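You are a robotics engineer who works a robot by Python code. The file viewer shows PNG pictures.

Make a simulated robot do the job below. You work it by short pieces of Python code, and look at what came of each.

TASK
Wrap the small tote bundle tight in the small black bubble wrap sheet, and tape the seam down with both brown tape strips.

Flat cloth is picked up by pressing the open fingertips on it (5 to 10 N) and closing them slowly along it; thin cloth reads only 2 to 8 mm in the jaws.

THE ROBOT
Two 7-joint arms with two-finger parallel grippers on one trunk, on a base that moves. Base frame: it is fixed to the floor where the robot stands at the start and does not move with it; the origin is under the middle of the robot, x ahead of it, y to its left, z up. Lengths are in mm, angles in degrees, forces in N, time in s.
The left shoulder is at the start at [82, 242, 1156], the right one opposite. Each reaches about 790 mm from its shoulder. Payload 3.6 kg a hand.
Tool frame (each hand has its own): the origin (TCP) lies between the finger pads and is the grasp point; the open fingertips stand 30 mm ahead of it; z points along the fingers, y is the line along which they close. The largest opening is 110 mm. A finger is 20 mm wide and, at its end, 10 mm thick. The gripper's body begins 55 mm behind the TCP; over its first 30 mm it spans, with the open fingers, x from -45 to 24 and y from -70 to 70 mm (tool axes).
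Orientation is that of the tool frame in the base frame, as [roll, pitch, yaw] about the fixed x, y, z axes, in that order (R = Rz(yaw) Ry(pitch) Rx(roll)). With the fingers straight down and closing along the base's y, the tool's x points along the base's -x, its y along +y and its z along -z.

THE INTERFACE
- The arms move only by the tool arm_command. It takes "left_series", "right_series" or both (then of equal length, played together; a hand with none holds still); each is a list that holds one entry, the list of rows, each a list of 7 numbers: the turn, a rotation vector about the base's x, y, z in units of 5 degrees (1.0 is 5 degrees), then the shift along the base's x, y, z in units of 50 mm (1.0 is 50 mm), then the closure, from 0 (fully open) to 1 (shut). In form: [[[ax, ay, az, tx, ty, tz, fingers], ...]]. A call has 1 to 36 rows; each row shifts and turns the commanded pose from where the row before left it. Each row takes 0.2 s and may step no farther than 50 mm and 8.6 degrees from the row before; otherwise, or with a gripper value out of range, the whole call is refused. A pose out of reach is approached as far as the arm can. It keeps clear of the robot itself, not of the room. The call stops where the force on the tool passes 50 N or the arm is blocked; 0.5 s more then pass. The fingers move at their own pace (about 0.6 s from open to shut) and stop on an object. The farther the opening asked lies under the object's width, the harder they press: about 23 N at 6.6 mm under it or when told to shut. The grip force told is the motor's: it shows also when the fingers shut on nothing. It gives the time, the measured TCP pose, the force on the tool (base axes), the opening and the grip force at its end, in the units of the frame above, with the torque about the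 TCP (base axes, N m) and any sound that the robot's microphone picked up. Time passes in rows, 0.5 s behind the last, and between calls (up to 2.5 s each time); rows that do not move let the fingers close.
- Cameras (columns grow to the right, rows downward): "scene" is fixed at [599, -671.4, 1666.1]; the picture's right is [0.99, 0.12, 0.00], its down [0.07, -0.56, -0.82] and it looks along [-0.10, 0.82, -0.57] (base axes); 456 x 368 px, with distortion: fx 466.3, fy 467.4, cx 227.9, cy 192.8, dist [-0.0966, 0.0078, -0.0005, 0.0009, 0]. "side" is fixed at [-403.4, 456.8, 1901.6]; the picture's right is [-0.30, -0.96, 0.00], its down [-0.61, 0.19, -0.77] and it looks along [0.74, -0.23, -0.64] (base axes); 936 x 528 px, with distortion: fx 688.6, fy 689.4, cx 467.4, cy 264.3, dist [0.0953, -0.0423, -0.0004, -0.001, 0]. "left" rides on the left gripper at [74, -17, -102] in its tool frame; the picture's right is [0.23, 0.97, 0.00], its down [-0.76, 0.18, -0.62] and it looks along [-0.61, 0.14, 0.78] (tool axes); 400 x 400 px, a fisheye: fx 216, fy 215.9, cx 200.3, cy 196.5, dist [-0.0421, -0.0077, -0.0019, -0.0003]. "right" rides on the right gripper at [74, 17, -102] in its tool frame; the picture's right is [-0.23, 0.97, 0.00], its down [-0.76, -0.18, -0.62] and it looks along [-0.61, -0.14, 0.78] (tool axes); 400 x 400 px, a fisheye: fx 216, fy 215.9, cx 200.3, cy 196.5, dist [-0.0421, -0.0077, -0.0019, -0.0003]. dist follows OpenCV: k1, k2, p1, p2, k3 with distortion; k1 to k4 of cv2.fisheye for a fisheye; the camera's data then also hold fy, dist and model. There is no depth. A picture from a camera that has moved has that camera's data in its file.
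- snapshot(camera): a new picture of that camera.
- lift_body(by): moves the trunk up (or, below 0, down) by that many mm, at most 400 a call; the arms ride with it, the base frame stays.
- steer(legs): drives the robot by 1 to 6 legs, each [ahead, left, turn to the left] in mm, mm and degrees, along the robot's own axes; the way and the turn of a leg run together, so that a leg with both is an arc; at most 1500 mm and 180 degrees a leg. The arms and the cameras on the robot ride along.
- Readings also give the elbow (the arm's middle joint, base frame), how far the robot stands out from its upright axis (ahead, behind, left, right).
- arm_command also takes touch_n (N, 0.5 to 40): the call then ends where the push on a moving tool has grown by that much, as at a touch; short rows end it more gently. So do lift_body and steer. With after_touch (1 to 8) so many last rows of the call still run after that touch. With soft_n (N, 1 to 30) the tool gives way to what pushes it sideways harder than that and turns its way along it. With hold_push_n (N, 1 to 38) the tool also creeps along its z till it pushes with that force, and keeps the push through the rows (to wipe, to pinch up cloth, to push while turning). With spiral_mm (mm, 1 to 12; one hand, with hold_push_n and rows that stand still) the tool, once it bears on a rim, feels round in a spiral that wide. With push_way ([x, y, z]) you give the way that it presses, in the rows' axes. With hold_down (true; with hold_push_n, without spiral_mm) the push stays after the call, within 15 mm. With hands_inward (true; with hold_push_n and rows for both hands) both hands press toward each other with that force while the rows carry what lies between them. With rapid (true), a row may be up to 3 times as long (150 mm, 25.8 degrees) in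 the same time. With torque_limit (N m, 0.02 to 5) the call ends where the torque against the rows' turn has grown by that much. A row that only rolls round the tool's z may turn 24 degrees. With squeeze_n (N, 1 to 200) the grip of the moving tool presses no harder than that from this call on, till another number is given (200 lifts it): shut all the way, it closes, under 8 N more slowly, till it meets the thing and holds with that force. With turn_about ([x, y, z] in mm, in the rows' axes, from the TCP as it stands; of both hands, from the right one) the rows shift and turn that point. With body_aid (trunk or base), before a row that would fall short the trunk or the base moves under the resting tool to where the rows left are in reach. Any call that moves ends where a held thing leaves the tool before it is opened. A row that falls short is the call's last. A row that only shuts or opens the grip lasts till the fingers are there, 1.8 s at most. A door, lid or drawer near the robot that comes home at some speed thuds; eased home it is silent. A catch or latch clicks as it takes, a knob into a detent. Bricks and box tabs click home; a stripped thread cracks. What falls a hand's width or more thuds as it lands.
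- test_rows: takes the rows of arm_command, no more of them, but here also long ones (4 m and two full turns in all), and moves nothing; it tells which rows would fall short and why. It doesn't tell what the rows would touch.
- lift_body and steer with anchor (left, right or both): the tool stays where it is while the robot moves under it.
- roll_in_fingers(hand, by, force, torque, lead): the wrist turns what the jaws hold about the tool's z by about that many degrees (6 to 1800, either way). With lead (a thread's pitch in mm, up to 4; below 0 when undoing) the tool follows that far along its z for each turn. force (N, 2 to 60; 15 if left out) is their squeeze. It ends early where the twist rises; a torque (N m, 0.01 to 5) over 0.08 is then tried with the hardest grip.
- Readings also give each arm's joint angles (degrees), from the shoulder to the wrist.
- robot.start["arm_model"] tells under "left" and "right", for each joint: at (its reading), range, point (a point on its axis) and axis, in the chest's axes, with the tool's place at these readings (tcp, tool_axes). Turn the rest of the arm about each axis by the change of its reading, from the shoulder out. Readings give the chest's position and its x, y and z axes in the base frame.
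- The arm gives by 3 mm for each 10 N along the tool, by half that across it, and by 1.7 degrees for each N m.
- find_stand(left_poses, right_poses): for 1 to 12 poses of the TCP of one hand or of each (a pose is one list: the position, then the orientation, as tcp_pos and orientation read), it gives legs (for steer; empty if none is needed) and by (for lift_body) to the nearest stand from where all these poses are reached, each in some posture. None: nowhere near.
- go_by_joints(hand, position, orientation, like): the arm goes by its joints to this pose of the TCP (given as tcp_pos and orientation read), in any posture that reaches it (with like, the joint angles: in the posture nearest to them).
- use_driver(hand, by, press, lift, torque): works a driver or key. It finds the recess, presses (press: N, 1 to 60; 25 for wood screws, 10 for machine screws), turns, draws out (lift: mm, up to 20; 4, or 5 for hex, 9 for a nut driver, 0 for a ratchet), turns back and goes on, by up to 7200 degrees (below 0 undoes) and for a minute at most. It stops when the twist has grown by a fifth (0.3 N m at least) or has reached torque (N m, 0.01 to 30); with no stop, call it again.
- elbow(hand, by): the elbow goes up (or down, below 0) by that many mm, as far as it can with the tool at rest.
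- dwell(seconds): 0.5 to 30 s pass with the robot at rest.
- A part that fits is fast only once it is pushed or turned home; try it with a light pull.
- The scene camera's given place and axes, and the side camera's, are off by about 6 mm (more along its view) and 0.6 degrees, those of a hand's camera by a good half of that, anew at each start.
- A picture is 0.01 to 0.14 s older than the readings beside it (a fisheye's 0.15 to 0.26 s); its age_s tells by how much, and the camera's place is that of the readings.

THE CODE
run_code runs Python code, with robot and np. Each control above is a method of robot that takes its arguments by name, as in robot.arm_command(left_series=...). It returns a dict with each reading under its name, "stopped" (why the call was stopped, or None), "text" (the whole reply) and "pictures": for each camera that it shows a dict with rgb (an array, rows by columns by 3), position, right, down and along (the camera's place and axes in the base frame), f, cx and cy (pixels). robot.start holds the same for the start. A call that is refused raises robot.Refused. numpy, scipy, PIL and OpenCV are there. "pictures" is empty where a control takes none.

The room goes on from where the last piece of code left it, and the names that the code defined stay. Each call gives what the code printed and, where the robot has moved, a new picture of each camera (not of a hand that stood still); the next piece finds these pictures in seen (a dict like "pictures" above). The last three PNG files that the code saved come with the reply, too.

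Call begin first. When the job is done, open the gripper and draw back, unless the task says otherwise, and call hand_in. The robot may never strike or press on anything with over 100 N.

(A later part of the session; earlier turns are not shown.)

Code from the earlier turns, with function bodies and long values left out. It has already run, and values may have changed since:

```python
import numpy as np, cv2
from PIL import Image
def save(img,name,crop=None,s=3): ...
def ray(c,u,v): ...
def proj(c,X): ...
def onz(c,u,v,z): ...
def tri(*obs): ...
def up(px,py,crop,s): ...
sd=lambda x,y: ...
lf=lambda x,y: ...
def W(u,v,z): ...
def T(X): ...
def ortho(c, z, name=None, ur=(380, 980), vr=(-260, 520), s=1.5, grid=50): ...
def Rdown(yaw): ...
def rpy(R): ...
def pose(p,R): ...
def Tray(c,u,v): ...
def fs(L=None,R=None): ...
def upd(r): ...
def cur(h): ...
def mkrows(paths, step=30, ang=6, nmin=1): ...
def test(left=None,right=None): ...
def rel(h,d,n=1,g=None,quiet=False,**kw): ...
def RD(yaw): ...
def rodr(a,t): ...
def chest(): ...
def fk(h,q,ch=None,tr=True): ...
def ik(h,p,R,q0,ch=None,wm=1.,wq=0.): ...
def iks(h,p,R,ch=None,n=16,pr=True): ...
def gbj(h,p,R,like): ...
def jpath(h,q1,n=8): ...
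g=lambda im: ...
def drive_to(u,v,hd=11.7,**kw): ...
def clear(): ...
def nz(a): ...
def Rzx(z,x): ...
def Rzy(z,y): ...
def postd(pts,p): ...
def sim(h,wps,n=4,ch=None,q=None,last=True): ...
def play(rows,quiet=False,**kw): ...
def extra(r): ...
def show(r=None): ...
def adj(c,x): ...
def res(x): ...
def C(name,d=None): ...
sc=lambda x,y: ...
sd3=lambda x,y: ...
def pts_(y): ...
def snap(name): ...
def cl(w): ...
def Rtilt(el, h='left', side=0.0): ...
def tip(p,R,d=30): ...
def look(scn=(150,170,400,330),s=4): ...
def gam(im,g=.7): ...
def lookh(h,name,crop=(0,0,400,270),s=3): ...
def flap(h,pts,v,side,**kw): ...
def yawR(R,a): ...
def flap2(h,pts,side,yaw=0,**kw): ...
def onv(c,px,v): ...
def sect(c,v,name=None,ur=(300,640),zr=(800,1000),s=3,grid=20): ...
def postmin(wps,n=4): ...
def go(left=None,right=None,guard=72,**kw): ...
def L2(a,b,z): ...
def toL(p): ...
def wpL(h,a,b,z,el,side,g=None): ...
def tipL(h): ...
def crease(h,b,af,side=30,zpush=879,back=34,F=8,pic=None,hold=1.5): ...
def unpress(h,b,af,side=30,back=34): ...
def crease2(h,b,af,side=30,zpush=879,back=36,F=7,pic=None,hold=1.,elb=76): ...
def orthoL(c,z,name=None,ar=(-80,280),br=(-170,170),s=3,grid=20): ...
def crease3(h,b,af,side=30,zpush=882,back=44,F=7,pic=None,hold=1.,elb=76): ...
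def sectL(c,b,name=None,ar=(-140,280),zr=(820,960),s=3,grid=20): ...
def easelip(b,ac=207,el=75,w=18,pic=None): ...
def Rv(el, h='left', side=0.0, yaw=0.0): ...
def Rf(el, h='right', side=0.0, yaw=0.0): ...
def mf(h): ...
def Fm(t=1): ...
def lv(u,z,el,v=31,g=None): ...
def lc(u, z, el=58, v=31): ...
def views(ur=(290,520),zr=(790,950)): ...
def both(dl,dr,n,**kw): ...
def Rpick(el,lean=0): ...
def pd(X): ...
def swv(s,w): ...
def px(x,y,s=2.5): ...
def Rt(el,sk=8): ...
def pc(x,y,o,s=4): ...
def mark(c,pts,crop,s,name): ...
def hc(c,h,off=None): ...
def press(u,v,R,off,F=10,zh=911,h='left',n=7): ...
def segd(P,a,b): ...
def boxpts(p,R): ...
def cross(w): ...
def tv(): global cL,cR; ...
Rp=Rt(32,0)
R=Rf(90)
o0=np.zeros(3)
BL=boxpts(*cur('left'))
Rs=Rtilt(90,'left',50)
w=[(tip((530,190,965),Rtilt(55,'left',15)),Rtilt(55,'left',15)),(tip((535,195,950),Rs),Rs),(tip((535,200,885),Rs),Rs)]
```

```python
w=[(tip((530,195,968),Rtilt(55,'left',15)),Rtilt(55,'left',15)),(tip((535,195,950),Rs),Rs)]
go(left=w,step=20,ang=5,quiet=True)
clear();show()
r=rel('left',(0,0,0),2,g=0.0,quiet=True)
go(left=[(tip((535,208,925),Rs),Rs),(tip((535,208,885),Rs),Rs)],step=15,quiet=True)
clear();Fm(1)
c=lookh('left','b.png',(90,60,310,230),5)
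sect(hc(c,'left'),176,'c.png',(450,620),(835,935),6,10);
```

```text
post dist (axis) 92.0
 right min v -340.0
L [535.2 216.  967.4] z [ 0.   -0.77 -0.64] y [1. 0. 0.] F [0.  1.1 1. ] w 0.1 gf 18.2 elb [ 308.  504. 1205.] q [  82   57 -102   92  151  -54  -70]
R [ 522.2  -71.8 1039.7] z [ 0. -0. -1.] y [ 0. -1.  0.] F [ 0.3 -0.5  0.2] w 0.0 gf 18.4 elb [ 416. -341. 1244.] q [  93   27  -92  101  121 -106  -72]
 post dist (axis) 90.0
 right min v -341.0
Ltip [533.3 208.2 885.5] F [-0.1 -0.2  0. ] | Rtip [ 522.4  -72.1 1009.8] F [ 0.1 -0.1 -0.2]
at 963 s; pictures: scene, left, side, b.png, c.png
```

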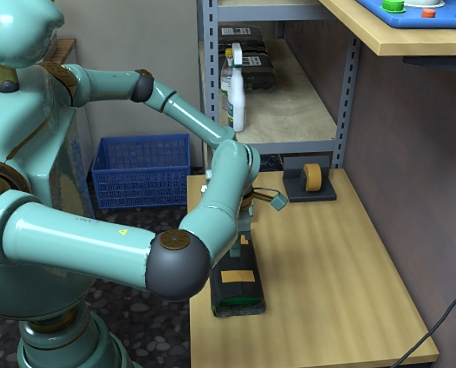

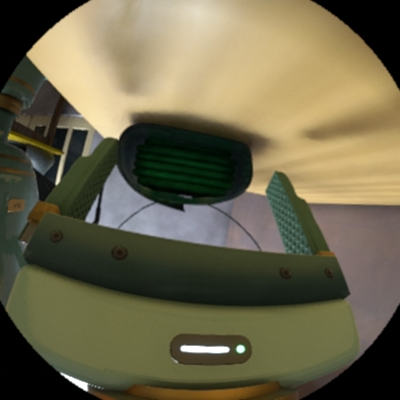

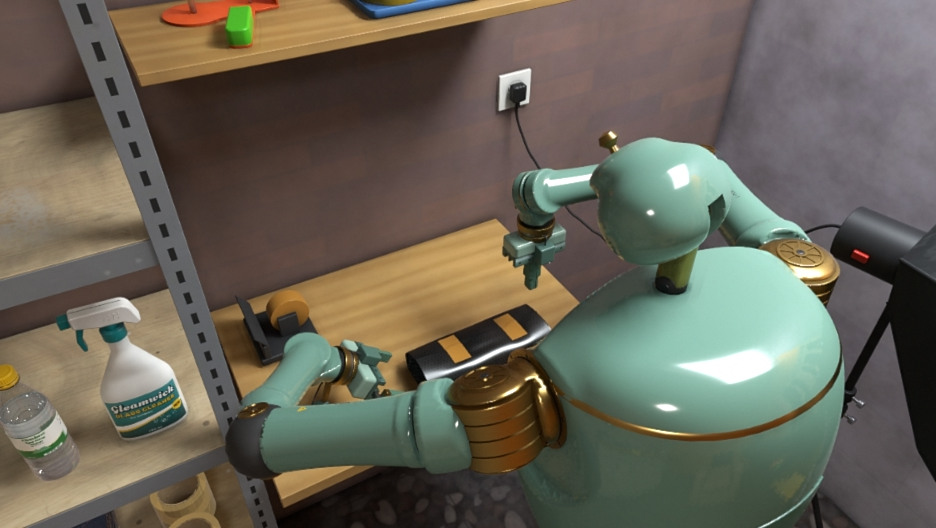

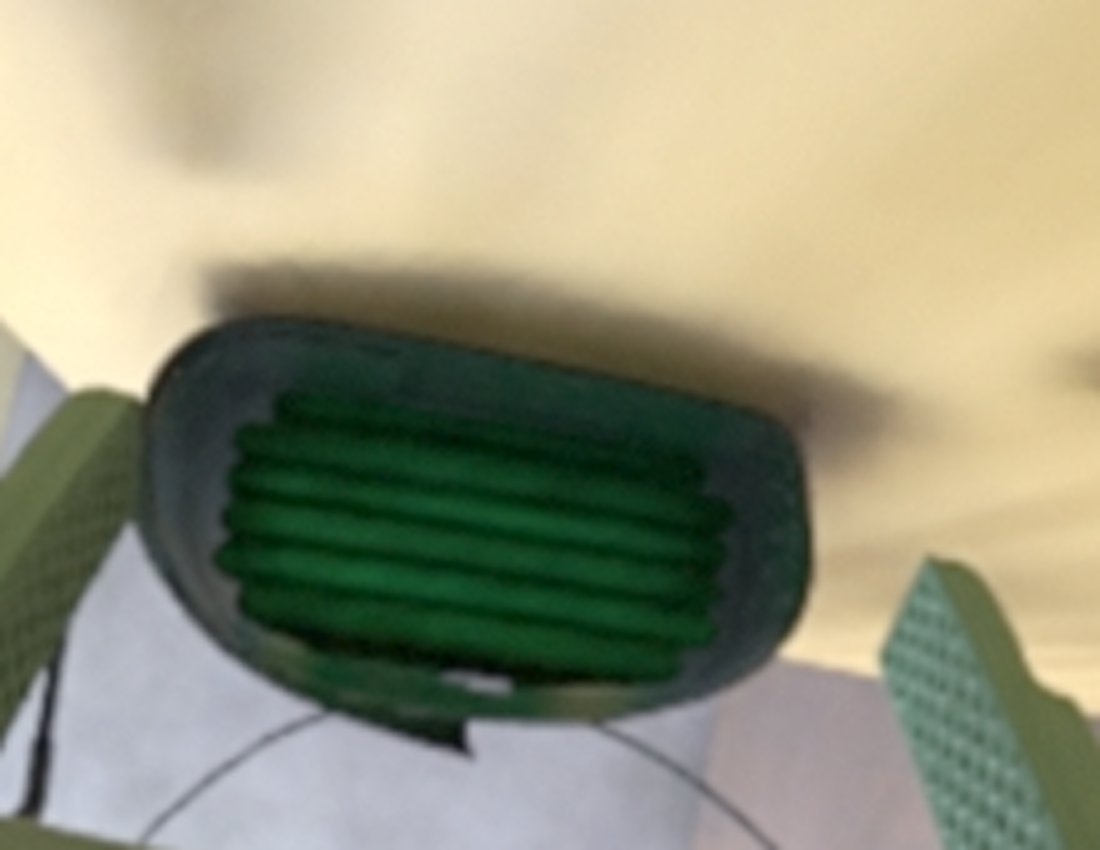

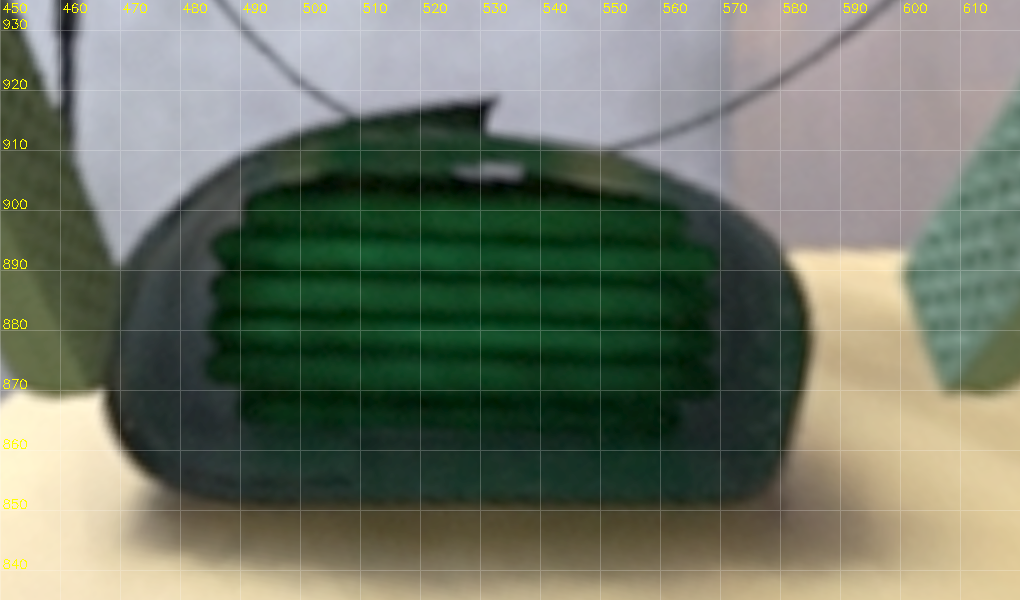

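```python
Rb=Rtilt(80,'left',25)
w=[(tip((533,208,935),Rs),Rs),(tip((515,205,985),Rtilt(85,'left',38)),Rtilt(85,'left',38)),(tip((470,215,1040),Rb),Rb)]
print(test(left=w)['text'][:300]);print(postmin(w));sim('left',w)
wr=[(tip((500,-90,1060),R),R,0.0)]
print(test(right=wr)['text'][:300]);sim('right',wr)
```

```text
every row is in reach
every row is in reach
(np.float64(90.13985593958348), 0.003683420041313583)
l [533. 231. 954.] err 0.0 margin 26 post 93 elb [ 264.  482. 1092.] wrist [ 533.  377. 1076.] [ 41  50 -43  90 129 -83 -48]
l [ 513.  224. 1009.] err 0.0 margin 36 post 106 elb [ 262.  500. 1117.] wrist [ 500.  340. 1158.] [ 45  54 -42 108 117 -87 -29]
l [ 465.  228. 1067.] err 0.0 margin 17 post 133 elb [ 257.  529. 1181.] wrist [ 435.  308. 1236.] [ 60  65 -53 127 114 -90  -9]
every row is in reach
every row is in reach
r [ 500.  -90. 1090.] err 0.0 margin 35 post 579 elb [ 405. -363. 1283.] wrist [ 500.  -90. 1280.] [ 101   32  -93  108  129 -108  -69]
at 963 s; pictures: scene, side
```

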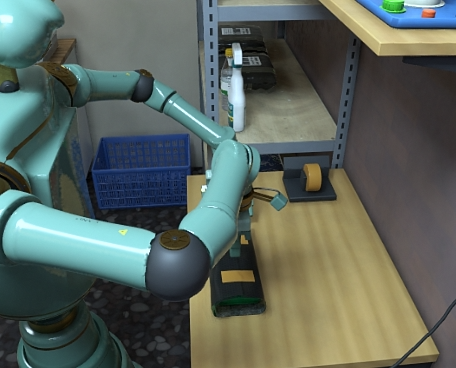

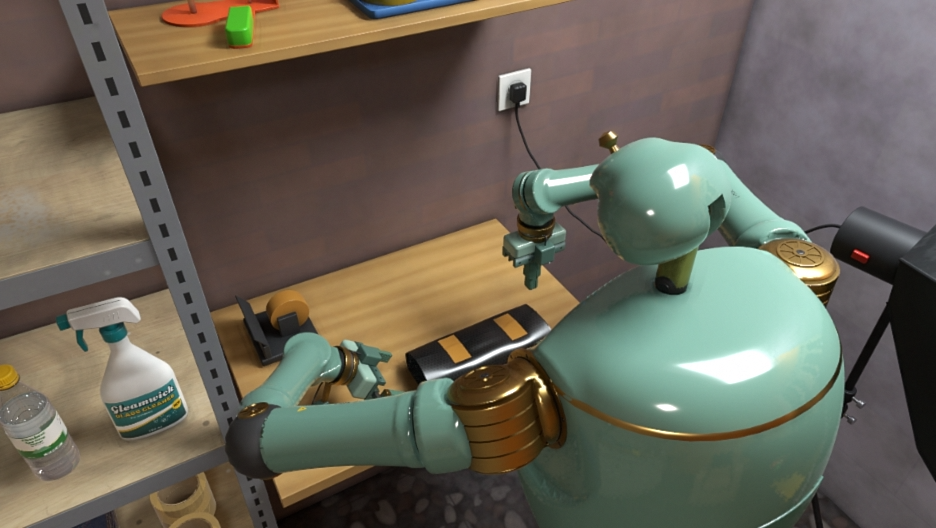

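```python
go(left=w,step=20,ang=5,quiet=True)
go(right=[(tip((500,-75,1060),R),R,0.0)],step=20,quiet=True)
r=rel('right',(0,0,0),2,g=0.0,quiet=True)
clear();Fm(1);show()
c0=snap('right');s0=snap('side')
r=upd(robot.dwell(seconds=20));print(r['text'][-300:])
c1=snap('right');s1=snap('side')
a=np.vstack([gam(c0['rgb'])[50:220,50:300],gam(c1['rgb'])[50:220,50:300]])
Image.fromarray(cv2.resize(a,None,fx=3.5,fy=3.5,interpolation=cv2.INTER_CUBIC)).save('c.png')
st=robot.start['pictures']['side']['rgb'] if 'pictures' in robot.start else None
if st is not None: Image.fromarray(np.vstack([st,s1['rgb']])).save('b.png')
```

```text
post dist (axis) 155.0
 right min v -350.0
Ltip [ 472.2  216.7 1039.7] F [-0.  -0.3 -0. ] | Rtip [ 498.1  -73.7 1058.8] F [ 0.2  0.1 -0.2]
L [ 467.6  229.2 1066.5] z [ 0.15 -0.42 -0.89] y [ 0.99 -0.01  0.17] F [ 0.2 -0.   0.4] w 109.9 gf 0.0 elb [ 262.  538. 1262.] q [ 101   68 -100  127  114  -70  -17]
R [ 498.2  -73.8 1088.8] z [-0.  0. -1.] y [-0. -1. -0.] F [ 0.5  0.5 -0.1] w 109.6 gf 0.1 elb [ 412. -349. 1281.] q [ 101   29  -92  107  130 -108  -67]
w: [474.4, -258.0, 1280.9]
trunk travel left (down, up): [-371.0, 392.0]
robot x, y, heading: [65.5, 27.9, 11.7]
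stands out: [529.0, 315.0, 588.0, 425.0]
chest position: [97.5, 36.7, 1255.1]
chest axes: [[0.9738, 0.2072, -0.0932], [-0.2081, 0.9781, -0.0001], [0.0912, 0.0195, 0.9956]]
stops so far: 2
at 988 s; pictures: scene, right, left, side, c.png, b.png
```

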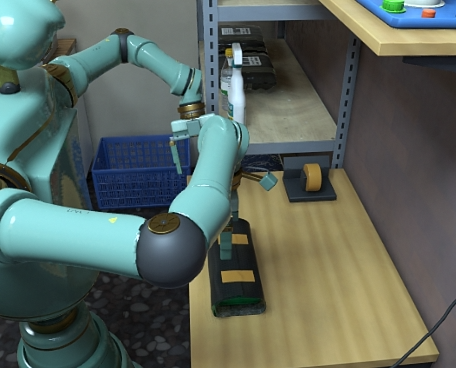

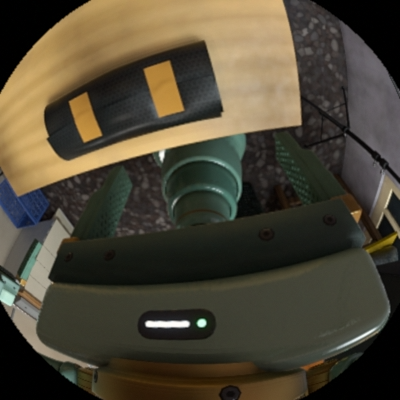

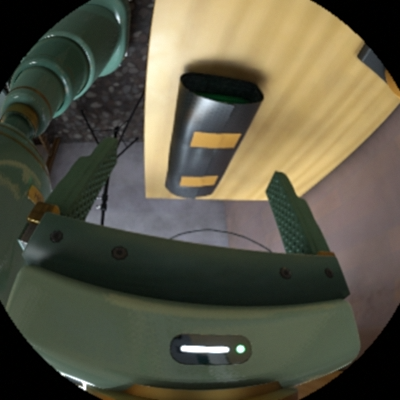

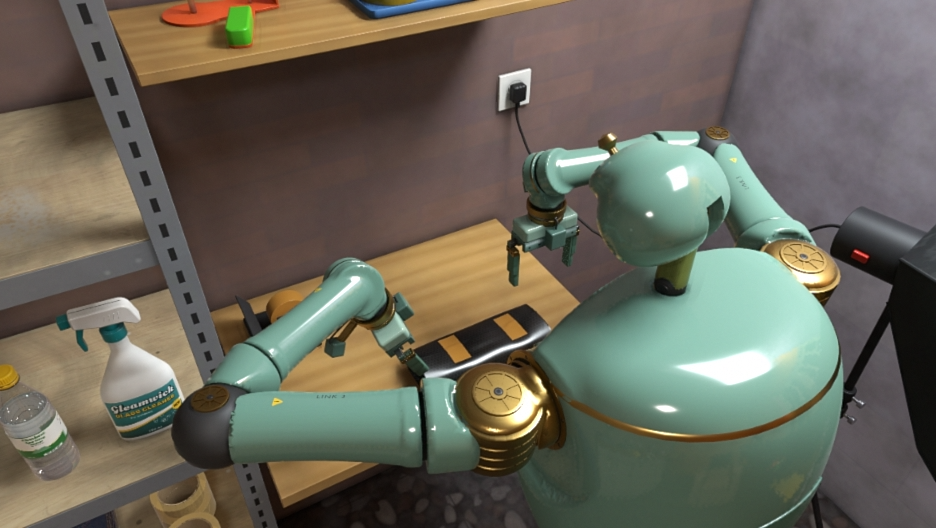

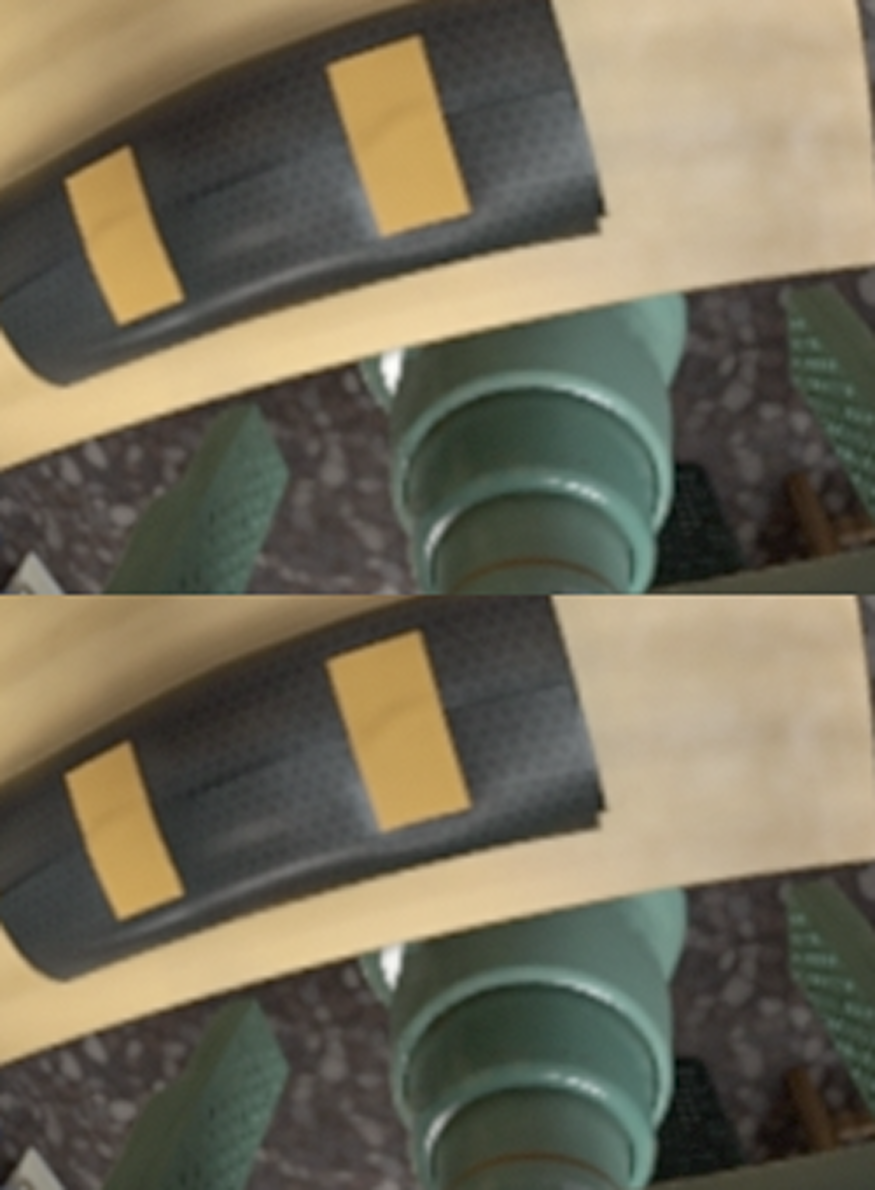

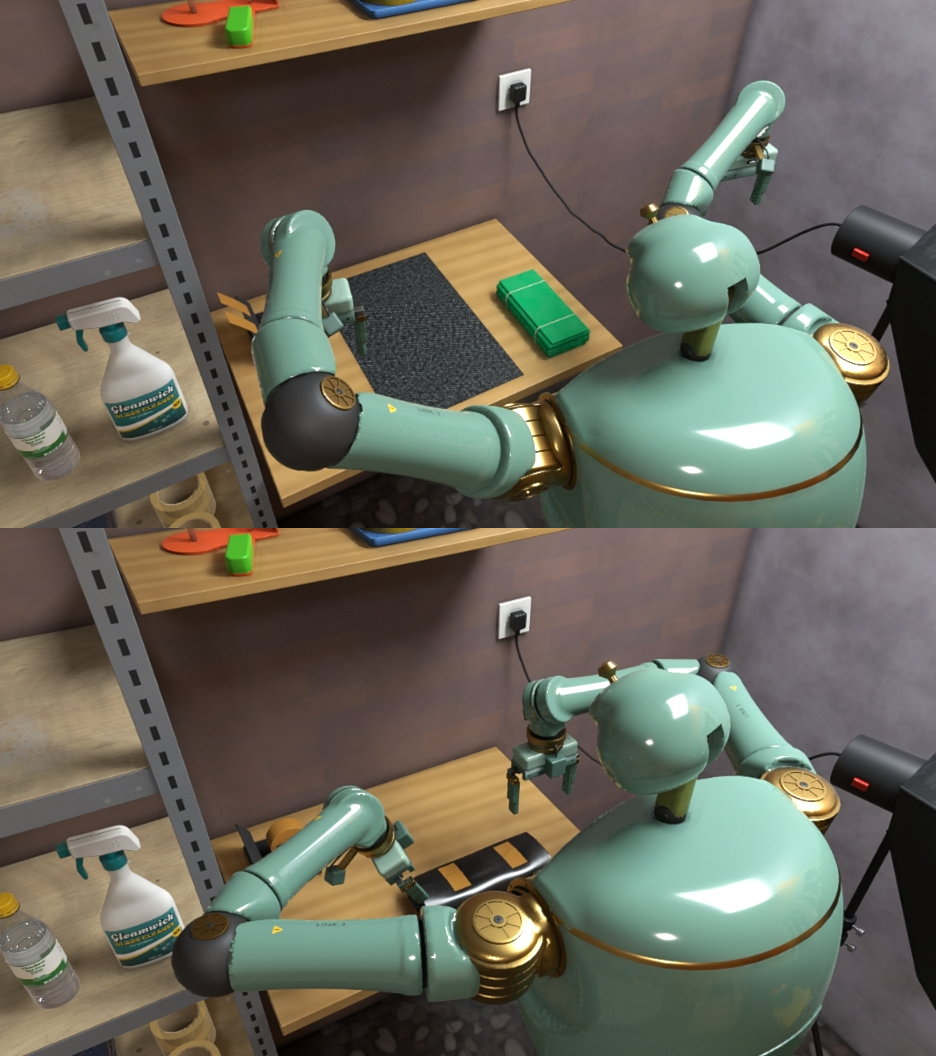

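Request:
hand_in()

```text
Handed in.
```

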